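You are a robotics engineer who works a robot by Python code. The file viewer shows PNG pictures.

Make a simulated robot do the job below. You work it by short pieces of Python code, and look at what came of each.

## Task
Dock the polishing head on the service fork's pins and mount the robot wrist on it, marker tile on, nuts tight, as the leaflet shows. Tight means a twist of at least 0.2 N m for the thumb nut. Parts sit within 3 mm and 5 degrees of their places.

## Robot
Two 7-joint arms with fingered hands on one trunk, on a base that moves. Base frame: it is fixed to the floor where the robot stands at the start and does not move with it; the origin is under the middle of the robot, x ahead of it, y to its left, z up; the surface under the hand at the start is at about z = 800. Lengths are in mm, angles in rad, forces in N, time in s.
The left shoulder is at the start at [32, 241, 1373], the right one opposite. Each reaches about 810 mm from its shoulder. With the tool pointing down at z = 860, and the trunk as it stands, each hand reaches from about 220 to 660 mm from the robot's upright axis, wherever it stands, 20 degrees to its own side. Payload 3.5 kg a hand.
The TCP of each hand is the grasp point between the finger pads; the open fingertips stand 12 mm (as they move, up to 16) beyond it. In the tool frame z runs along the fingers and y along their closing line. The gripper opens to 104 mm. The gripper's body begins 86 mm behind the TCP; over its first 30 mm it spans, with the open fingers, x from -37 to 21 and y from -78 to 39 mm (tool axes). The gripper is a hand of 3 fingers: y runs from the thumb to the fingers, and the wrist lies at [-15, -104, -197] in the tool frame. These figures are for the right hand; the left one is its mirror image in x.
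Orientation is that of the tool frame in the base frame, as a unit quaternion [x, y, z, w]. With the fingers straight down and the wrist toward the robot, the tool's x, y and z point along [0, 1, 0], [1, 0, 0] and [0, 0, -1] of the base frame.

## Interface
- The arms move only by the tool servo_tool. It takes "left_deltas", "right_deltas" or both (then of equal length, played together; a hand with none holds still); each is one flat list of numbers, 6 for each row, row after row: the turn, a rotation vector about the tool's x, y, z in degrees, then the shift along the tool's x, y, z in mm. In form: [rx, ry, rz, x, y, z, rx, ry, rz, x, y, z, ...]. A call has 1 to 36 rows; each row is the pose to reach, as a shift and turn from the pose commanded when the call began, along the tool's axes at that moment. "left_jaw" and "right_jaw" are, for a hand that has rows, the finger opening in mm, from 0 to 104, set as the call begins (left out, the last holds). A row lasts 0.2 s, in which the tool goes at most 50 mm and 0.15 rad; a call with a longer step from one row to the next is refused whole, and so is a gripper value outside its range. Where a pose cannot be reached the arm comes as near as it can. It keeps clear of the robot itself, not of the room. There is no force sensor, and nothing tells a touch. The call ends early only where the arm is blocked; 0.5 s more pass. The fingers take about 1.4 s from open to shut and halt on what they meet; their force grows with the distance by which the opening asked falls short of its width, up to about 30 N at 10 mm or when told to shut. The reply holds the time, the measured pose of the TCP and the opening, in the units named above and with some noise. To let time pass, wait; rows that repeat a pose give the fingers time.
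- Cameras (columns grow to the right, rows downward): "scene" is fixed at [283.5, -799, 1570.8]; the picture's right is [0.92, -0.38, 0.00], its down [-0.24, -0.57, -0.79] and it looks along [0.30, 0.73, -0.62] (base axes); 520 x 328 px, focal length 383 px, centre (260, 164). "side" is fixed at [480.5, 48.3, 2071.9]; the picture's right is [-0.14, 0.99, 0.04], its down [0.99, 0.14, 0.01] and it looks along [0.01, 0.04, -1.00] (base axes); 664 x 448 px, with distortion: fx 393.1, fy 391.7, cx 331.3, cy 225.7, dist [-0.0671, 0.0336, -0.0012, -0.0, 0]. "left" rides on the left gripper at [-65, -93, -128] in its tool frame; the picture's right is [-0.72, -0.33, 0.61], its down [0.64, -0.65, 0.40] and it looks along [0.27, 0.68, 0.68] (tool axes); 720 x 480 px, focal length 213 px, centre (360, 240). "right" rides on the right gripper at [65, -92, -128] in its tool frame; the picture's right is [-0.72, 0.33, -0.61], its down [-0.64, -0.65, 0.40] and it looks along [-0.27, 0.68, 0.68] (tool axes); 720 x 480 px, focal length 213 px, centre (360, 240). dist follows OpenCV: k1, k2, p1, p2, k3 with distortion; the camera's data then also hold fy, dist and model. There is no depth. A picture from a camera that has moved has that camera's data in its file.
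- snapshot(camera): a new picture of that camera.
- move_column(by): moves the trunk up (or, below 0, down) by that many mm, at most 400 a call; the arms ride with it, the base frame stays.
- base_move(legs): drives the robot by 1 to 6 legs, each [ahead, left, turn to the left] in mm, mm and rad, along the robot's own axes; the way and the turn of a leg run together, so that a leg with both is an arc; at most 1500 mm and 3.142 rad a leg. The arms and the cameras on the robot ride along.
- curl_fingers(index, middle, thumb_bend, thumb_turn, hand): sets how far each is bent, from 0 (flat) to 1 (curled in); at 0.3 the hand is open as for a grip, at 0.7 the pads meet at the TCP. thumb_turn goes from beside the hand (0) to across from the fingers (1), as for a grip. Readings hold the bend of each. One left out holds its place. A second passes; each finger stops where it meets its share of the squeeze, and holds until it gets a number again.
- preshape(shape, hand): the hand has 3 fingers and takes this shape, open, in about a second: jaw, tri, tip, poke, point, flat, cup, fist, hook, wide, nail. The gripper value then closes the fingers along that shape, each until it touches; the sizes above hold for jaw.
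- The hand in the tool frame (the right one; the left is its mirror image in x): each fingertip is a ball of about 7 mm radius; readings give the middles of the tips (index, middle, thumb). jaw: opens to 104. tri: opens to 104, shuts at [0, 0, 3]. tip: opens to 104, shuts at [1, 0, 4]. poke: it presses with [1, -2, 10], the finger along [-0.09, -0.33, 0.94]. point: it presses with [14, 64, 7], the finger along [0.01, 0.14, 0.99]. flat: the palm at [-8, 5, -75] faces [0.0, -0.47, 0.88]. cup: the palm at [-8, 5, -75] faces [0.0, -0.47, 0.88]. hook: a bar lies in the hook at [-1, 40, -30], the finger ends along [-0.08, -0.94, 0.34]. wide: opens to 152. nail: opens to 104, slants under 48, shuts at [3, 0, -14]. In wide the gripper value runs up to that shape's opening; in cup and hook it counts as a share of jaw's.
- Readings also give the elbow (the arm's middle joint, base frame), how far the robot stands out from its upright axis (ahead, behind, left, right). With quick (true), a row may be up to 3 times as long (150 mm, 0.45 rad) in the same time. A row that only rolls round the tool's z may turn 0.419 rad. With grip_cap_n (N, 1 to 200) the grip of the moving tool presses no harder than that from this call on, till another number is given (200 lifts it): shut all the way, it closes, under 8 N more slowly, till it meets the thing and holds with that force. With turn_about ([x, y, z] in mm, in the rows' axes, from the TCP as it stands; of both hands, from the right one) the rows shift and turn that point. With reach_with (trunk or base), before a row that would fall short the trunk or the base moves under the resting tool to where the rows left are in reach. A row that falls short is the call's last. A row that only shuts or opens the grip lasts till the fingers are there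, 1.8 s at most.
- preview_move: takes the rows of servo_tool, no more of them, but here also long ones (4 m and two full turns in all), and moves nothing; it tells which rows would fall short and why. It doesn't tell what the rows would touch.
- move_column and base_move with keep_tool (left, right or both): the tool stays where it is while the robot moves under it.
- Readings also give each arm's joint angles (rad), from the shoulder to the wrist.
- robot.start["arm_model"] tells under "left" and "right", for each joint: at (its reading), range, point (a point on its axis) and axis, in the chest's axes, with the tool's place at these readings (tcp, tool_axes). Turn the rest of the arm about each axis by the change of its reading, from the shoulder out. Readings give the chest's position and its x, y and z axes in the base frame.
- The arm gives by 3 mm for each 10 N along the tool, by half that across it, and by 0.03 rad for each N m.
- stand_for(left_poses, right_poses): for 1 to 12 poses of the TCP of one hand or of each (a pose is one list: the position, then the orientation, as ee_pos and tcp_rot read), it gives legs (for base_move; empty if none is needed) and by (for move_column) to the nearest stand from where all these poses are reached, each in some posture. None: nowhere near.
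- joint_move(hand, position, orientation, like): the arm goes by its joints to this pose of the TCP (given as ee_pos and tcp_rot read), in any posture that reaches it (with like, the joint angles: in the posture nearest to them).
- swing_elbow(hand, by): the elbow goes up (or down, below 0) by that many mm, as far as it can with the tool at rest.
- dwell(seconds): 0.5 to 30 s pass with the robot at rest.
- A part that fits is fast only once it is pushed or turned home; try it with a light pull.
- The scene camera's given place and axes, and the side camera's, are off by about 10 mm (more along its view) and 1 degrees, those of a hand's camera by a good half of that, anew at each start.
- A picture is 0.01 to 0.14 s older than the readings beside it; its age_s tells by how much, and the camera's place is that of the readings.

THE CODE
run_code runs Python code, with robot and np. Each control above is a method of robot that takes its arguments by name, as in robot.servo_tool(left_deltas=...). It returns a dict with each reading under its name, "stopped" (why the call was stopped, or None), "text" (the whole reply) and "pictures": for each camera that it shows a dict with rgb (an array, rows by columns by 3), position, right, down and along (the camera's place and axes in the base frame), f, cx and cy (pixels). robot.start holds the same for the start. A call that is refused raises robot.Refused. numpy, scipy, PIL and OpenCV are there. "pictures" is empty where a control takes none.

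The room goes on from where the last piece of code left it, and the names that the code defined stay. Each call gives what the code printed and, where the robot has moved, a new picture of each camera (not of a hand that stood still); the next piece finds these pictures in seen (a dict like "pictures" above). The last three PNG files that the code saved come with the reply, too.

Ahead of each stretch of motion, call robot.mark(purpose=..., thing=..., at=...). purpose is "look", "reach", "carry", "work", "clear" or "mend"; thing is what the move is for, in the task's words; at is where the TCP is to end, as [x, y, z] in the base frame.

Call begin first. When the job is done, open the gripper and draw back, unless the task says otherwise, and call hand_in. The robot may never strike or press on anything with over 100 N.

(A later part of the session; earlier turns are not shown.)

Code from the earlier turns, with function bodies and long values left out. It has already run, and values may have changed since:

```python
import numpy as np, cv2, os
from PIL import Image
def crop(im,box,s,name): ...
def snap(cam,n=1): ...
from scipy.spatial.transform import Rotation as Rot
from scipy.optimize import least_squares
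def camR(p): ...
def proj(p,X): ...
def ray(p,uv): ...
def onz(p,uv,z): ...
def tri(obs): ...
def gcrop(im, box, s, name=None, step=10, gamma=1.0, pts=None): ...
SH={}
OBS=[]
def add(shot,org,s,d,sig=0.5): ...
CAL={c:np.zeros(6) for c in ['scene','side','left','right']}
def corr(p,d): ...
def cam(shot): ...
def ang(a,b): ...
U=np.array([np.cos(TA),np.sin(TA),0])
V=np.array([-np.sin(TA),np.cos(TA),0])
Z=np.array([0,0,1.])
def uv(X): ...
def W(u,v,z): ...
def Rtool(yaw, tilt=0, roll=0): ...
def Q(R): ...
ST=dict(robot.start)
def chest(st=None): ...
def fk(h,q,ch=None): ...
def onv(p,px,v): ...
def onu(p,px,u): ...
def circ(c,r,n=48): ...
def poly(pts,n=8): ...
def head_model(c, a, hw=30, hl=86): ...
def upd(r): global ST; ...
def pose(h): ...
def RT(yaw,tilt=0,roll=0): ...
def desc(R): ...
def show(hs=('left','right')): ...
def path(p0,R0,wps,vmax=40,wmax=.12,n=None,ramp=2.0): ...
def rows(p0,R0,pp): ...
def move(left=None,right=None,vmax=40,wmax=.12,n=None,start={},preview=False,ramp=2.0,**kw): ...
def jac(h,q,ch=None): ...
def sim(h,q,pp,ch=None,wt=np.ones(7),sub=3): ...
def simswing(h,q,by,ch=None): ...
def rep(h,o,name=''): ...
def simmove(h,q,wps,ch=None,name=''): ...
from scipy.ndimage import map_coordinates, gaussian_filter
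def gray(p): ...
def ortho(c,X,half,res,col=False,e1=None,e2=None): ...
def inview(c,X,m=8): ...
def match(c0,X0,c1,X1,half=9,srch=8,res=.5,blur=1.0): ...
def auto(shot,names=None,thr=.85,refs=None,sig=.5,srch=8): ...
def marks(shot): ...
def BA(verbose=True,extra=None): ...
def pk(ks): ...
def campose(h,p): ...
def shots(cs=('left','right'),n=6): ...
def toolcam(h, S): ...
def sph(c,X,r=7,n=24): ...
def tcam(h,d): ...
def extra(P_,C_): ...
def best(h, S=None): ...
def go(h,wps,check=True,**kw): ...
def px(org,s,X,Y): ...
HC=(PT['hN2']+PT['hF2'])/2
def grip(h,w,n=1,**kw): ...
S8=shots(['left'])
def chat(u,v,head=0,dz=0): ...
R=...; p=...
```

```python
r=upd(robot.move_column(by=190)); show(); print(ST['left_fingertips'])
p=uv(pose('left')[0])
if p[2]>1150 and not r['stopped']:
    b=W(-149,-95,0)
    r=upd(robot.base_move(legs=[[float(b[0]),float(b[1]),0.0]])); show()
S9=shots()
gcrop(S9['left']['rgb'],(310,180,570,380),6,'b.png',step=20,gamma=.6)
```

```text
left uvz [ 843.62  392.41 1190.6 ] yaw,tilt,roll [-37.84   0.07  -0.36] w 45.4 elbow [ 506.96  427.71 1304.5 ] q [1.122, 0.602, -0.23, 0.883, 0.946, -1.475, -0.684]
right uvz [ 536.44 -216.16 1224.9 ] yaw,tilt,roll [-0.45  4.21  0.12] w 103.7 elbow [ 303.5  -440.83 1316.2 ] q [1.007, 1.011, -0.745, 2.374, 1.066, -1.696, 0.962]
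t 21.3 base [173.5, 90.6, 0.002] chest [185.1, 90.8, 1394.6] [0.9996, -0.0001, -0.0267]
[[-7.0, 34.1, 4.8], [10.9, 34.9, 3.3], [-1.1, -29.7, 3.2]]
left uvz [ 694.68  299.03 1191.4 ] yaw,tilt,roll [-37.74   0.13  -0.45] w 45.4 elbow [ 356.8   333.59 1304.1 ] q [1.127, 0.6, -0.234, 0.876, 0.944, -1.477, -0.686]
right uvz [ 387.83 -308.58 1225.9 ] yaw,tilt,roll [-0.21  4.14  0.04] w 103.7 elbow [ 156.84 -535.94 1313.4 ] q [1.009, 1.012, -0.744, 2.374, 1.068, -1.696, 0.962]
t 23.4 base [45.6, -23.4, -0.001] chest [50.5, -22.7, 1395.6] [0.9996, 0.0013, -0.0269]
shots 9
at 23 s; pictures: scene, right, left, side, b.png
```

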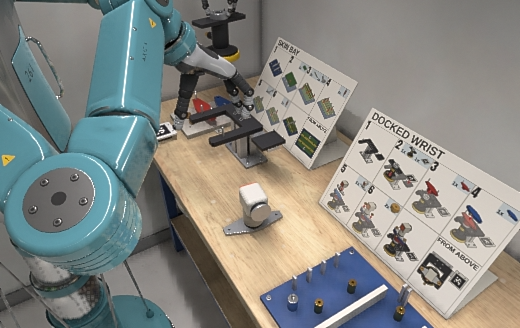

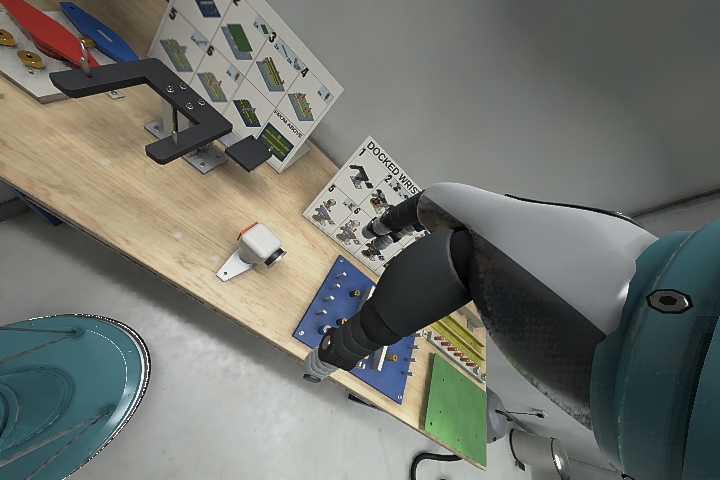

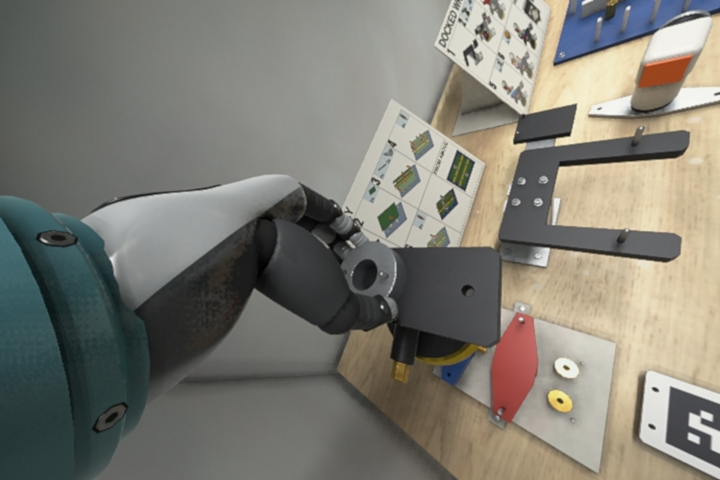

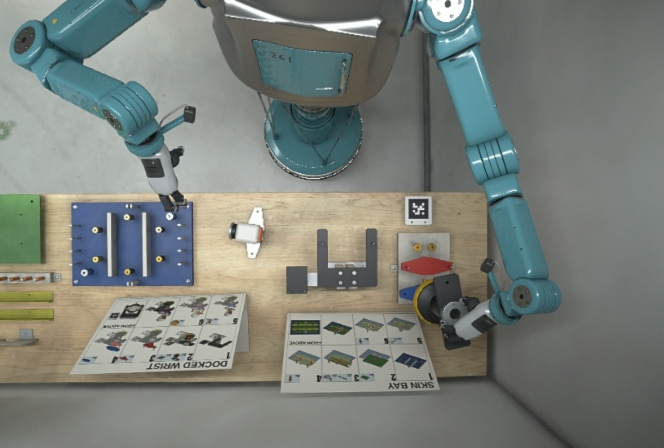

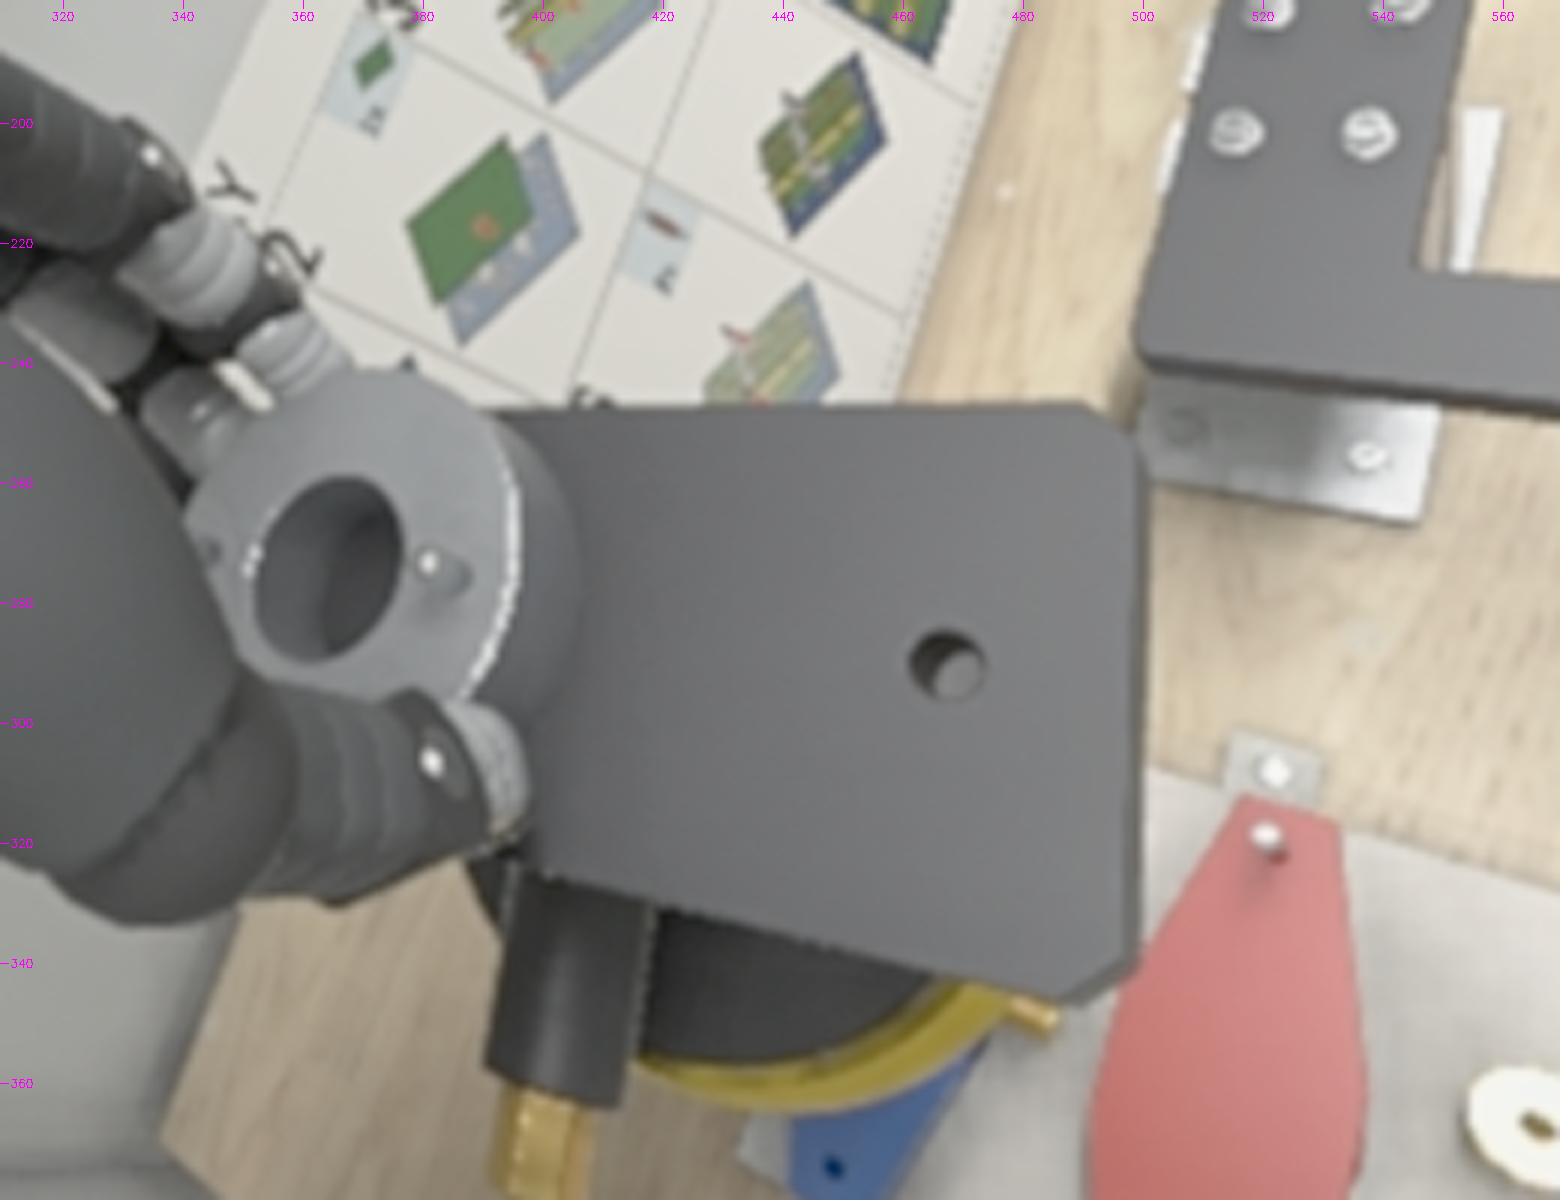

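```python
def seg(a,b,n=None):
    a=np.array(a,float);b=np.array(b,float); n=n or 12; t=(np.arange(n)+.5)/n
    return a+np.outer(t,b-a),np.tile((b-a)/np.linalg.norm(b-a),(n,1))
def arc(c,r,n=40,a0=0,a1=360):
    t=np.radians(a0+(a1-a0)*(np.arange(n)+.5)/n); return np.array(c,float)+r*np.stack([np.cos(t),np.sin(t),0*t],1),np.stack([-np.sin(t),np.cos(t),0*t],1)
def cat(L): return np.concatenate([l[0] for l in L]),np.concatenate([l[1] for l in L])
def edges(c,X,T,rng=3.,thr=3.,mask=None):
    m=proj(c,X); t=proj(c,X+T*.2)-m; t/=np.linalg.norm(t,axis=1)[:,None]+1e-9; n=np.stack([-t[:,1],t[:,0]],1)
    s=np.arange(-rng-1,rng+1.01,.25)
    if 'sm' not in c: c['sm']=[gaussian_filter(c['rgb'][...,k].astype(np.float32)**.7*5.3,.5) for k in range(3)]
    G=0
    for k in range(3):
        I=np.mean([map_coordinates(c['sm'][k],[(m[:,1]+o*t[:,1])[:,None]+n[:,1:]*s,(m[:,0]+o*t[:,0])[:,None]+n[:,:1]*s],order=3,prefilter=False,mode='nearest') for o in(-.8,0,.8)],0)
        G=G+np.gradient(I,.25,axis=1)**2
    G=np.sqrt(G/3); Gw=G*np.exp(-.5*(s/(rng*1.0))**2); Gw[:,:4]=0;Gw[:,-4:]=0
    pk_=(G>=np.roll(G,1,1))&(G>=np.roll(G,-1,1)); j=(Gw*pk_).argmax(1); i=np.arange(len(m)); j=np.clip(j,1,len(s)-2)
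    a,b,cc=G[i,j-1],G[i,j],G[i,j+1]; d=s[j]+.25*np.clip((a-cc)/(2*(a-2*b+cc)-1e-9),-1,1)
    h,w=c['rgb'].shape[:2]
    ok=(b>thr)&(j>3)&(m[:,0]>3)&(m[:,0]<w-4)&(m[:,1]>3)&(m[:,1]<h-4)&((X-c['position'])@c['along']>10)
    if mask is not None: ok&=mask(m)
    return m+n*d[:,None],n,ok
def efit(model,x0,views,free,sig=None,rngs=(4,2.5,1.5),thr=3.,verbose=True):
    # model(x,view_index)->(X,T) in world; views: list of (cam,mask)
    x=np.array(x0,float); x00=x.copy(); free=list(free)
    for rng in rngs:
        E=[edges(c,*model(x,i),rng,thr,mk) for i,(c,mk) in enumerate(views)]
        def f(y):
            z=x.copy(); z[free]=y
            r=[(((proj(c,model(z,i)[0])-e)*n).sum(1)[ok])/.3 for i,((c,mk),(e,n,ok)) in enumerate(zip(views,E))]
            if sig is not None: r.append(np.repeat((y-x00[free])/np.asarray(sig),4)/2)
            return np.concatenate(r)
        s=least_squares(f,x[free],loss='soft_l1',f_scale=1.0); x[free]=s.x
    sd=np.sqrt(np.diag(np.linalg.pinv(s.jac.T@s.jac)))
    if verbose: print('fit',x,'n',[int(e[2].sum()) for e in E],'med px %.2f'%(np.median(np.abs(s.fun))*.3),'sd',sd)
    return x,E
def place(X,T,x):
    # x: u,v,z,yaw,rot about u,rot about v (deg); model axes = bench axes at zero
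    B=np.array([U,V,Z]).T; R=B@Rot.from_rotvec(np.radians([x[4],x[5],0])).as_matrix()@Rot.from_euler('z',x[3],degrees=True).as_matrix()
    return W(*x[:3])+X@R.T,T@R.T
def frame(x): 
    o,A=place(np.zeros((1,3)),np.eye(3),x); return o[0],A.T
def unframe(o,R):
    B=np.array([U,V,Z]).T; M=B.T@R; z=M[:,2]; ax=np.cross([0,0,1],z); rv=ax/(np.linalg.norm(ax)+1e-12)*np.arccos(np.clip(z[2],-1,1))
    Y=Rot.from_rotvec(rv).as_matrix().T@M; return np.array([*uv(o),np.degrees(np.arctan2(Y[1,0],Y[0,0])),*np.degrees(rv[:2])])
def pmask(*polys):
    m=np.ones((480,720),np.uint8)
    for p in polys: cv2.fillPoly(m,[np.int32(p)],0)
    return lambda q: m[np.clip(q[:,1].round().astype(int),0,479),np.clip(q[:,0].round().astype(int),0,719)]>0
def headm(d):
    hl,hw,he,hr,br,bz,sr,pr,pz=d
    return cat([seg([-hl+7,hw,0],[-22,hw,0],16),seg([-hl+7,-hw,0],[-30,-hw,0],16),seg([30,-hw,0],[hl-7,-hw,0],8),seg([-hl,-hw+7,0],[-hl,hw-7,0],16),seg([hl,-hw+7,0],[hl,hw-7,0],8),
                arc([-he,0,0],hr,20),arc([he,0,0],hr,8),arc([0,0,bz],br,40),arc([0,0,bz],sr,30),arc([0,0,pz],pr,14,100,150)])
HD=[87.5,29,71.3,3.8,29,16.5,12.5,60.5,-120]
x0=[*uv(HC),9.9,0,0]+HD
mk5=pmask([(0,150),(365,200),(365,245),(340,250),(365,300),(412,315),(412,355),(0,480)])
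views=[(cam('left5'),mk5),(cam('left6'),mk5)]
xh,E=efit(lambda x,i:place(*headm(x[6:]),x),x0,views,[0,1,2,3]+list(range(6,15)),sig=[2,2,1,2]+[2,2,.3,2,2,2,2,1,3])
HD=xh[6:]
def eshow(c,E,model,box,s,name,gamma=.6):
    im=gcrop(c['rgb'],box,s,None,20,gamma,pts=proj(c,model[0]))
    for (u,v) in E[0][E[2]]: cv2.circle(im,(int(round((u-box[0]+.5)*s)),int(round((v-box[1]+.5)*s))),2,(255,0,0),-1)
    if name: Image.fromarray(im).save(name)
    return im
eshow(views[1][0],E[1],place(*headm(HD),xh),(310,220,540,380),6,'a.png')
mkH=pmask([(0,150),(372,200),(370,242),(345,262),(352,292),(398,292),(402,322),(420,325),(420,385),(0,480)])
def tool_of(shot):
    h,p=SH[shot]; c=cam(shot); t=tcam(h,CAL[h]); R=camR(c).T@camR(t); return c['position']-R@t['position'],R
def intool(shot,x): 
    p,R=tool_of(shot); o,A=frame(x); return R.T@(o-p),R.T@A
def fromtool(shot,rel): 
    p,R=tool_of(shot); return unframe(p+R@rel[0],R@rel[1])
rel=intool('left7',xh[:6]); rel=(rel[0]+[0,2.5,0],rel[1])
for s in ['left7','left8','left9']:
    x,E=efit(lambda x,i:place(*headm(HD),x),fromtool(s,rel),[(cam(s),mkH)],range(6),sig=[4,4,3,4,3,3]); rel=intool(s,x); print(s,rel[0],np.degrees(Rot.from_matrix(rel[1]).as_rotvec()))
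eshow(cam(s),E[0],place(*headm(HD),x),(310,220,540,380),6,'b.png')
```

```text
fit [ 857.27  387.93  925.23   10.01    0.      0.     89.66   30.67   73.51    2.91   29.61   18.36   12.72   63.42 -121.99] n [173, 142] med px 0.19 sd [0.3  0.06 0.56 0.04 0.3  0.1  0.23 0.05 0.09 0.19 0.06 0.22 1.16]
fit [856.96 388.05 926.58  10.36  -0.21  -0.29] n [109] med px 0.22 sd [0.06 0.07 0.15 0.08 0.11 0.1 ]
left7 [ 2.16  1.96 17.08] [167.8   64.12  -0.3 ]
fit [846.45 392.78 985.14  10.28  -1.13   0.33] n [108] med px 0.24 sd [0.06 0.07 0.16 0.08 0.1  0.11]
left8 [ 1.9   1.63 18.14] [167.12  64.     0.94]
fit [ 697.93  301.37 1173.5    10.69    0.12   -0.06] n [113] med px 0.24 sd [0.06 0.08 0.15 0.09 0.12 0.11]
left9 [ 1.8   1.51 18.76] [-168.17  -63.94    0.52]
at 23 s; pictures: a.png, b.png
```

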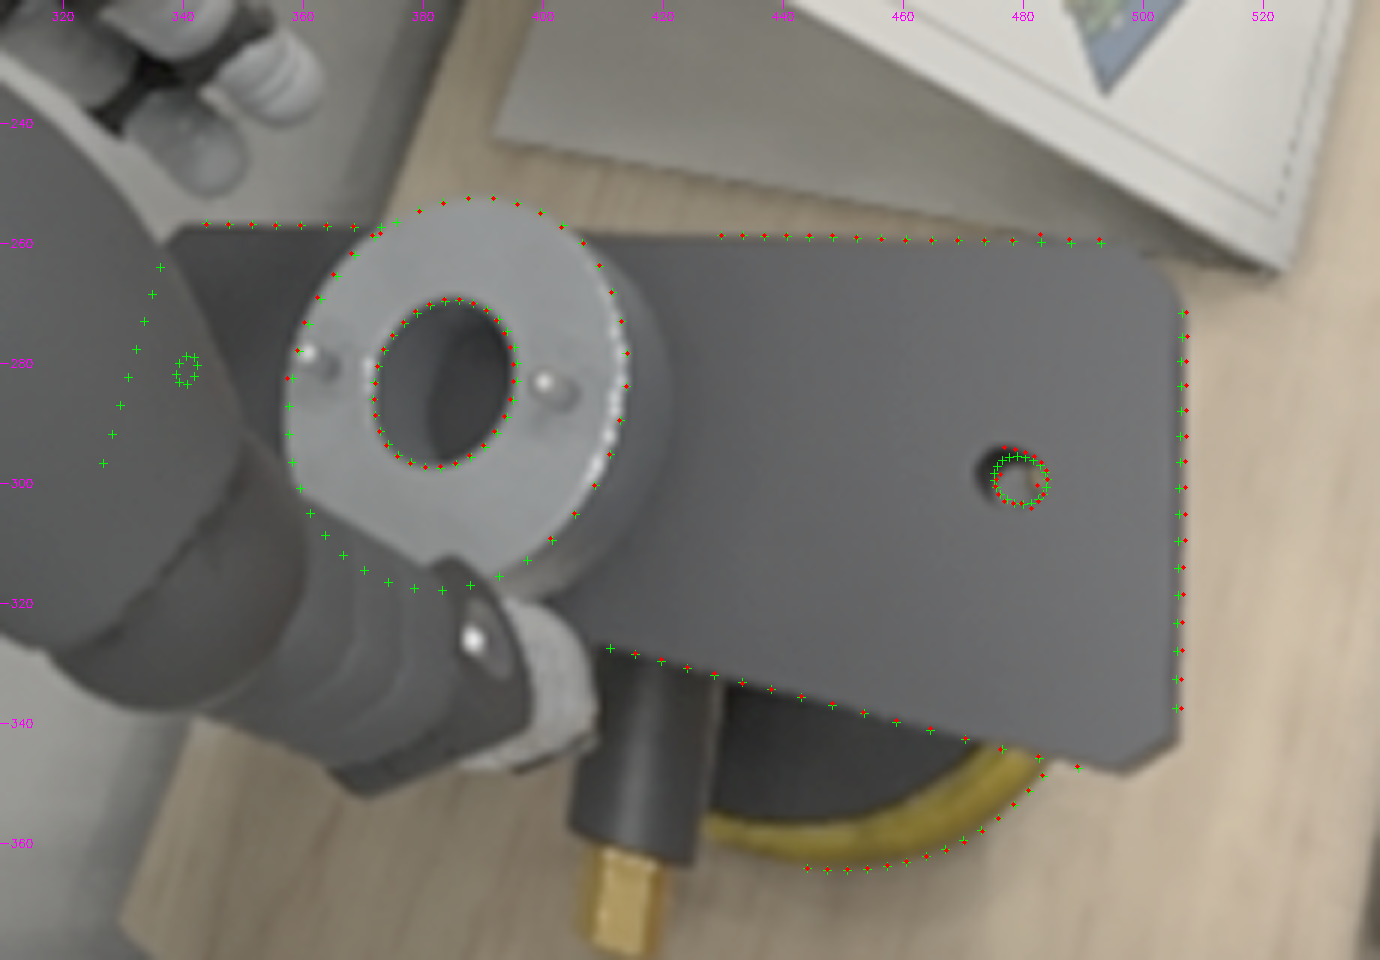

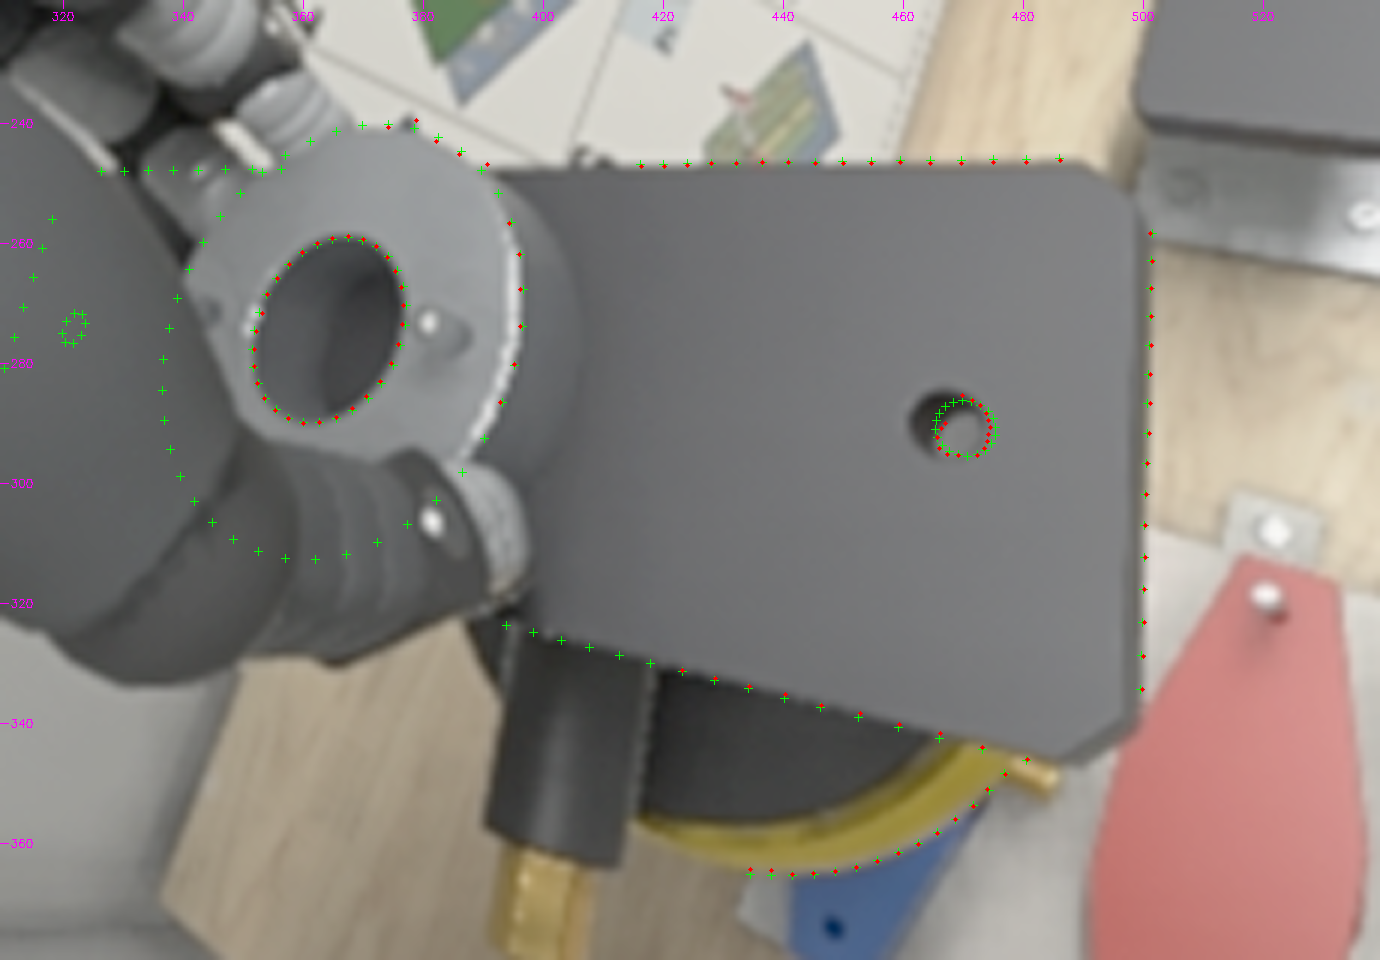

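```python
def headm(d,cp):
    # cp: camera position in the head's frame
    hl,hw,he,hr,br,bz,sr,pr,pz,t=d
    zs=lambda out: -t if out else 0
    z1,z2,z3,z4=zs(cp[1]>29),zs(cp[1]<-29),zs(cp[0]<-87),zs(cp[0]>87)
    a=np.degrees(np.arctan2(0-cp[1],-71.3-cp[0]))
    return cat([seg([-hl+7,hw,z1],[-30,hw,z1],16),seg([-hl+7,-hw,z2],[-30,-hw,z2],16),seg([35,-hw,z2],[hl-7,-hw,z2],8),seg([-hl,-hw+7,z3],[-hl,hw-7,z3],16),seg([hl,-hw+7,z4],[hl,hw-7,z4],8),
                arc([-he,0,0],hr,12,a-70,a+70),arc([-he,0,0],hr,8,a+130,a+230),arc([he,0,0],hr,8),arc([0,0,bz],br,40),arc([0,0,bz],sr,30),arc([0,0,pz],pr,14,100,150)])
def cpin(c,x): o,A=frame(x); return A.T@(c['position']-o)
HD=[87,29.5,71.3,3.9,29,16.5,12.4,61,-122,10]
x0=np.array([*uv(HC),9.9,0,0]+HD)
cps=[cpin(v[0],x0) for v in views]
xh,E=efit(lambda x,i:place(*headm(x[6:],cps[i]),x),x0,views,[0,1,3,6,7,9,10,11,12,13],sig=[1,1,1]+[2,2,.3,2,2,2,2],rngs=(1.5,1.2,1))
HD=xh[6:]
eshow(views[1][0],E[1],place(*headm(HD,cps[1]),xh),(310,220,540,380),6,'a.png')
def fithead(s,rel,rngs=(3,1.5,1)):
    x=fromtool(s,rel); cp=cpin(cam(s),x)
    x,E=efit(lambda x,i:place(*headm(HD,cp),x),x,[(cam(s),mkH)],range(6),sig=[4,4,3,4,3,3],rngs=rngs); rel=intool(s,x); print(s,rel[0])
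    eshow(cam(s),E[0],place(*headm(HD,cp),x),(310,220,540,380),6,'b.png')
    return x,rel
rel=intool('left7',xh[:6]); rel=(rel[0]+[0,2.5,0],rel[1])
for s in ['left7','left8','left9']: x,rel=fithead(s,rel)
def tool_for(x,rel): o,A=frame(x); R=A@rel[1].T; return o-R@rel[0],R
wp=[tool_for([500,165,1142,48,0,0],rel),tool_for([452,80,1100,68,0,0],rel),tool_for([450,71,1050,76,0,0],rel),tool_for([460,71,1010,82,0,0],rel)]
print([(uv(p),desc(R)) for p,R in wp])
q=simmove('left',ST['left_joint angles'],wp,None,'carry')
q=simmove('left',q,[tool_for([542.6,71,1002,90,0,0],rel),tool_for([542.6,71,964,90,0,0],rel)],None,'dock')
tr=[(W(430,-250,1040),RT(0))]
simmove('right',ST['right_joint angles'],tr,None,'right')
move(left=wp,right=tr,vmax=30,wmax=.1,preview=True)
```

```text
fit [ 855.01  388.36  930.26   10.03    0.      0.     87.35   29.74   71.3     3.58   29.01   16.88   12.41   61.86 -122.     10.  ] n [172, 144] med px 0.11 sd [0.05 0.03 0.04 0.06 0.03 0.04 0.05 0.11 0.04 0.08]
fit [855.44 388.19 929.76  10.02  -0.1    0.09] n [118] med px 0.11 sd [0.05 0.07 0.13 0.07 0.09 0.1 ]
left7 [ 1.34  0.68 13.9 ]
fit [845.04 392.91 988.26   9.95  -1.03   0.77] n [117] med px 0.15 sd [0.05 0.07 0.14 0.07 0.09 0.1 ]
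left8 [ 1.13  0.42 15.04]
fit [ 696.3   301.61 1176.8    10.55    0.21    0.21] n [117] med px 0.12 sd [0.05 0.07 0.14 0.08 0.1  0.1 ]
left9 [ 0.99  0.08 15.47]
[(array([ 499.85,  164.08, 1157.47]), array([-0.22, -0.23, -0.24])), (array([ 452.18,   79.08, 1115.47]), array([19.78, -0.23, -0.24])), (array([ 450.3 ,   70.12, 1065.47]), array([27.78, -0.23, -0.24])), (array([ 460.39,   70.15, 1025.47]), array([33.78, -0.23, -0.24]))]
carry elbow vmax 373 zmin 1120 end elbow [ 221.  243. 1120.] wrist vmax 371 q [ 0.35  0.24 -0.75  1.99 -0.27 -1.97  1.32] margin [ 1.5   0.64  1.82  0.19  1.92 -0.12  1.68]
dock elbow vmax 240 zmin 1121 end elbow [ 257.  207. 1136.] wrist vmax 24 q [ 0.5   0.14 -0.68  1.53 -0.26 -1.75  1.41] margin [1.52 0.54 1.83 0.55 2.6  0.05 1.59]
right elbow vmax -486 zmin 1220 end elbow [ 155. -486. 1220.] wrist vmax -265 q [ 0.67  0.79 -1.07  2.13  0.39 -1.34  1.03] margin [1.82 1.19 1.5  0.14 1.82 0.33 1.98]
17 rows every row is in reach
left fingertips at the last pose, as now bent (base frame): [[476.0, 151.0, 1021.0], [465.0, 165.0, 1021.0], [425.0, 112.0, 1021.0]]
right fingertips at the last pose, as now bent (base frame): [[516.0, -175.0, 1037.0], [519.0, -192.0, 1036.0], [401.0, -197.0, 1038.0]]
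at 23 s; pictures: scene, side, a.png, b.png
```

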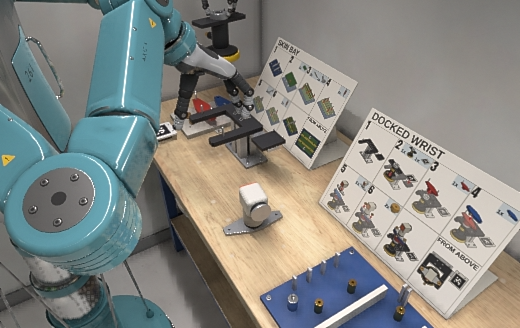

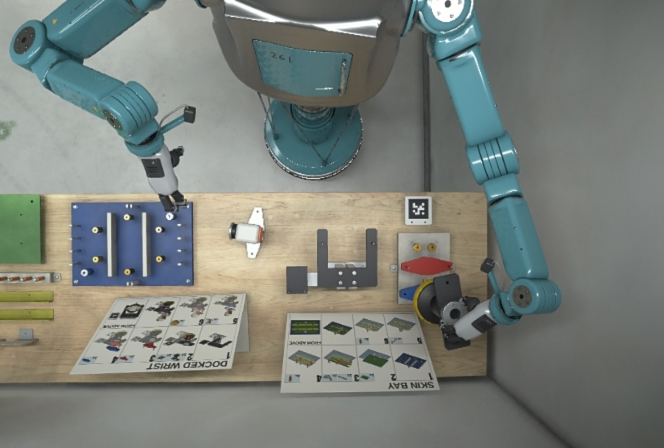

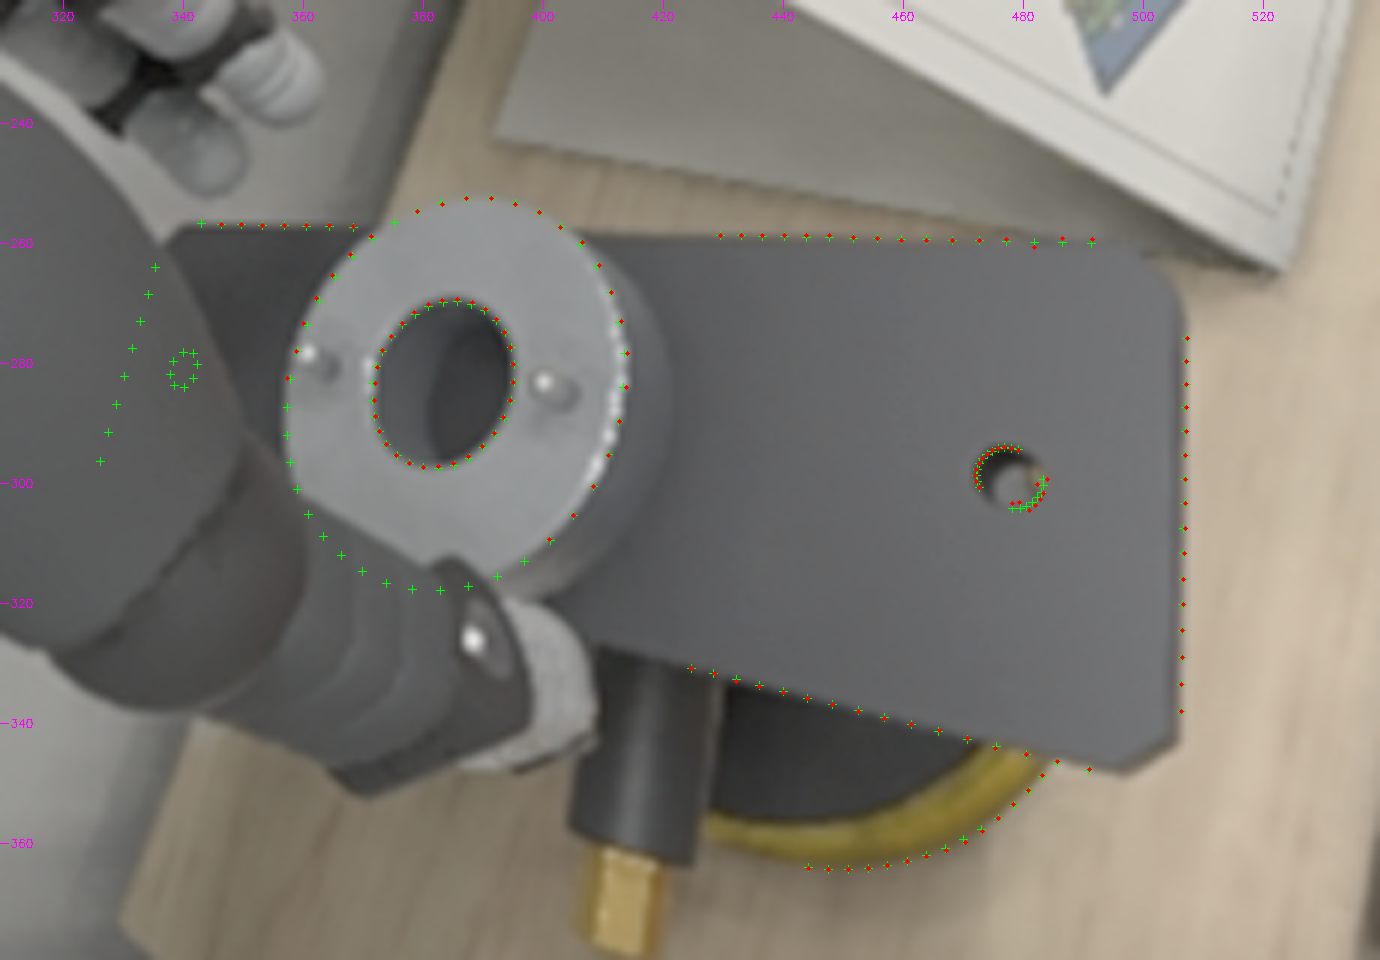

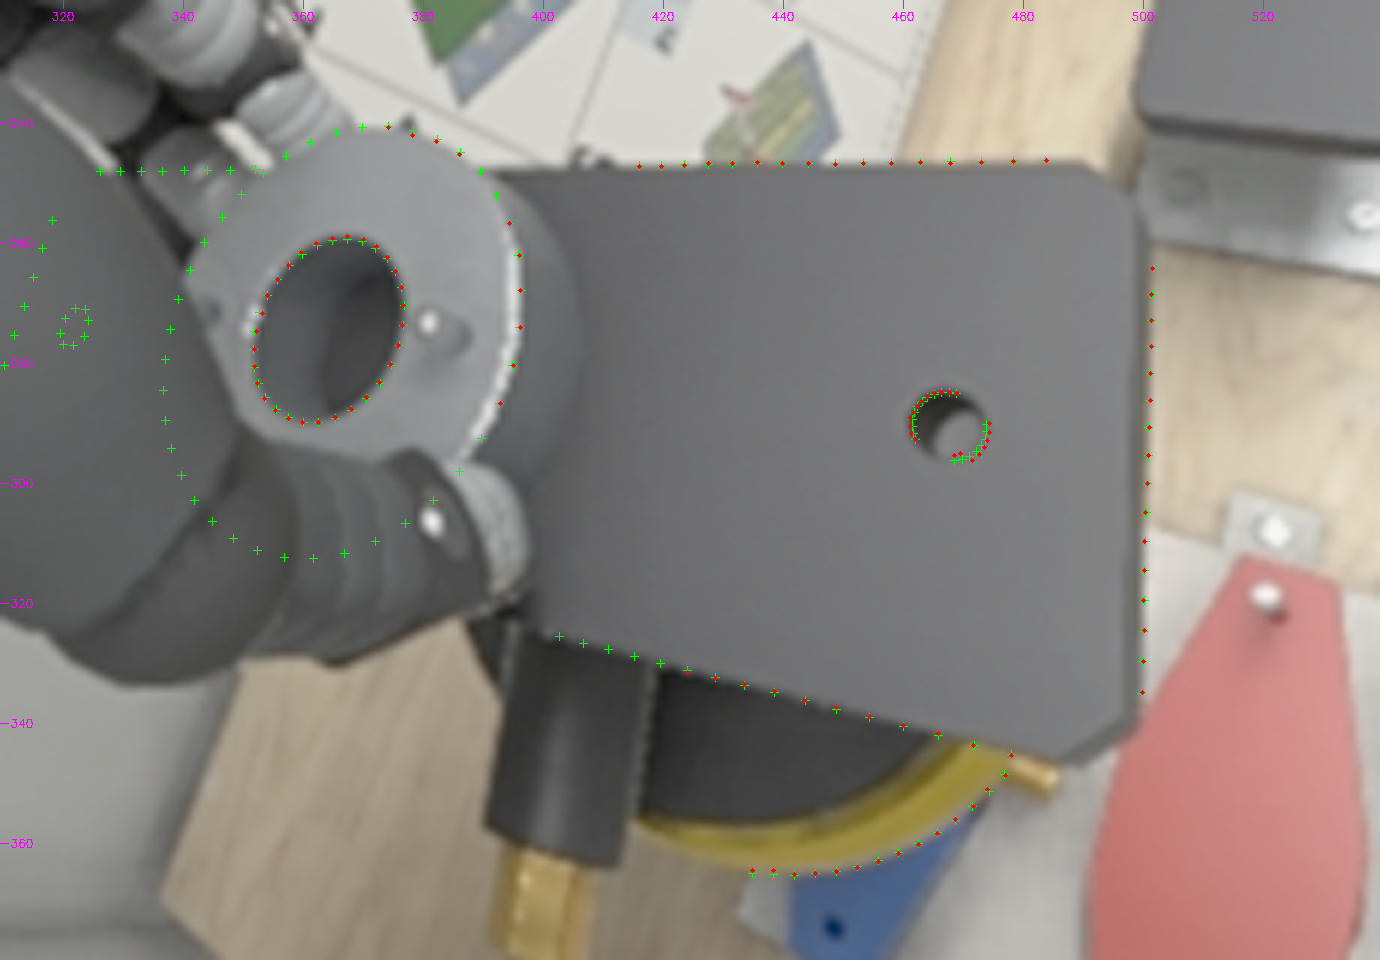

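```python
auto('left9',['tileR','tileL','tFR','tFL','trNR','trNL','nutR','nutL','trS','wF','d1','d2','d3','d4','d5']); auto('right9')
wp=[tool_for([510,170,1142,36,0,0],rel),tool_for([455,80,1100,56,0,0],rel),tool_for([452,71,1050,68,0,0],rel),tool_for([462,71,1008,78,0,0],rel)]
q=simmove('left',ST['left_joint angles'],wp,None,'carry')
```

```text
left9 {'tileR': ([2.3, 1.2], 0.98), 'tileL': ([2.3, 1.3], 0.99), 'tFR': ([2.5, 1.1], 1.0), 'tFL': ([2.3, 1.3], 1.0), 'trNR': ([2.9, 1.9], 0.95), 'nutR': ([2.5, 1.1], 0.99), 'nutL': ([1.9, 1.4], 0.99), 'trS': ([2.1, 1.1], 0.92), 'wF': ([2.7, 1.4], 0.98), 'd1': ([2.8, 4.6], 0.87), 'd2': ([2.8, 4.9], 0.93), 'd3': ([2.8, 0.9], 1.0), 'd5': ([2.5, 2.4], 0.98)}
right9 {'trNR': ([1.3, 0.4], 0.96), 'nutR': ([0.6, 0.5], 0.96), 'wN': ([0.4, 1.2], 0.99), 'd1': ([0.5, 0.9], 0.99), 'd3': ([0.3, 0.7], 0.99), 'd4': ([-0.7, 0.3], 0.92), 'd5': ([-0.2, 1.7], 0.99)}
carry elbow vmax 373 zmin 1116 end elbow [ 212.  243. 1116.] wrist vmax 371 q [ 0.32  0.24 -0.71  2.01 -0.28 -1.91  1.23] margin [ 1.47  0.64  1.86  0.19  1.91 -0.    1.77]
at 23 s; pictures: none, as the robot has not moved
```

```python
OBS[:]=[o for o in OBS if not(o[0] in('left9','left2') and o[1] in('d1','d2'))]
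r=move(left=wp,right=tr,vmax=32,wmax=.1,start={h:best(h) for h in('left','right')}); show()
S10=shots(n=4)
x,rel=fithead('left10',rel)
gcrop(S10['right']['rgb'],(0,0,360,300),4,'a.png',step=20,gamma=.7)
gcrop(S10['left']['rgb'],(300,60,720,400),3,'c.png',step=20,gamma=.7)
```

```text
left uvz [ 461.16   67.37 1023.4 ] yaw,tilt,roll [29.79  0.16 -0.2 ] w 44.4 elbow [ 207.9   236.97 1113.1 ] q [0.302, 0.216, -0.684, 2.004, -0.3, -1.902, 1.203]
right uvz [ 428.95 -250.94 1039.8 ] yaw,tilt,roll [-0.3   0.16  0.01] w 103.7 elbow [ 153.73 -486.23 1218.5 ] q [0.66, 0.78, -1.047, 2.128, 0.394, -1.356, 1.016]
t 27.8 base [45.5, -23.5, -0.001] chest [50.1, -25.6, 1394.3] [0.9997, 0.0013, -0.0262]
shots 10
fit [ 460.58   70.94 1008.78   76.45   -2.97   -1.72] n [116] med px 0.13 sd [0.07 0.05 0.13 0.08 0.13 0.06]
left10 [ 1.77  0.06 16.18]
at 28 s; pictures: scene, right, left, side, b.png, a.png, c.png
```

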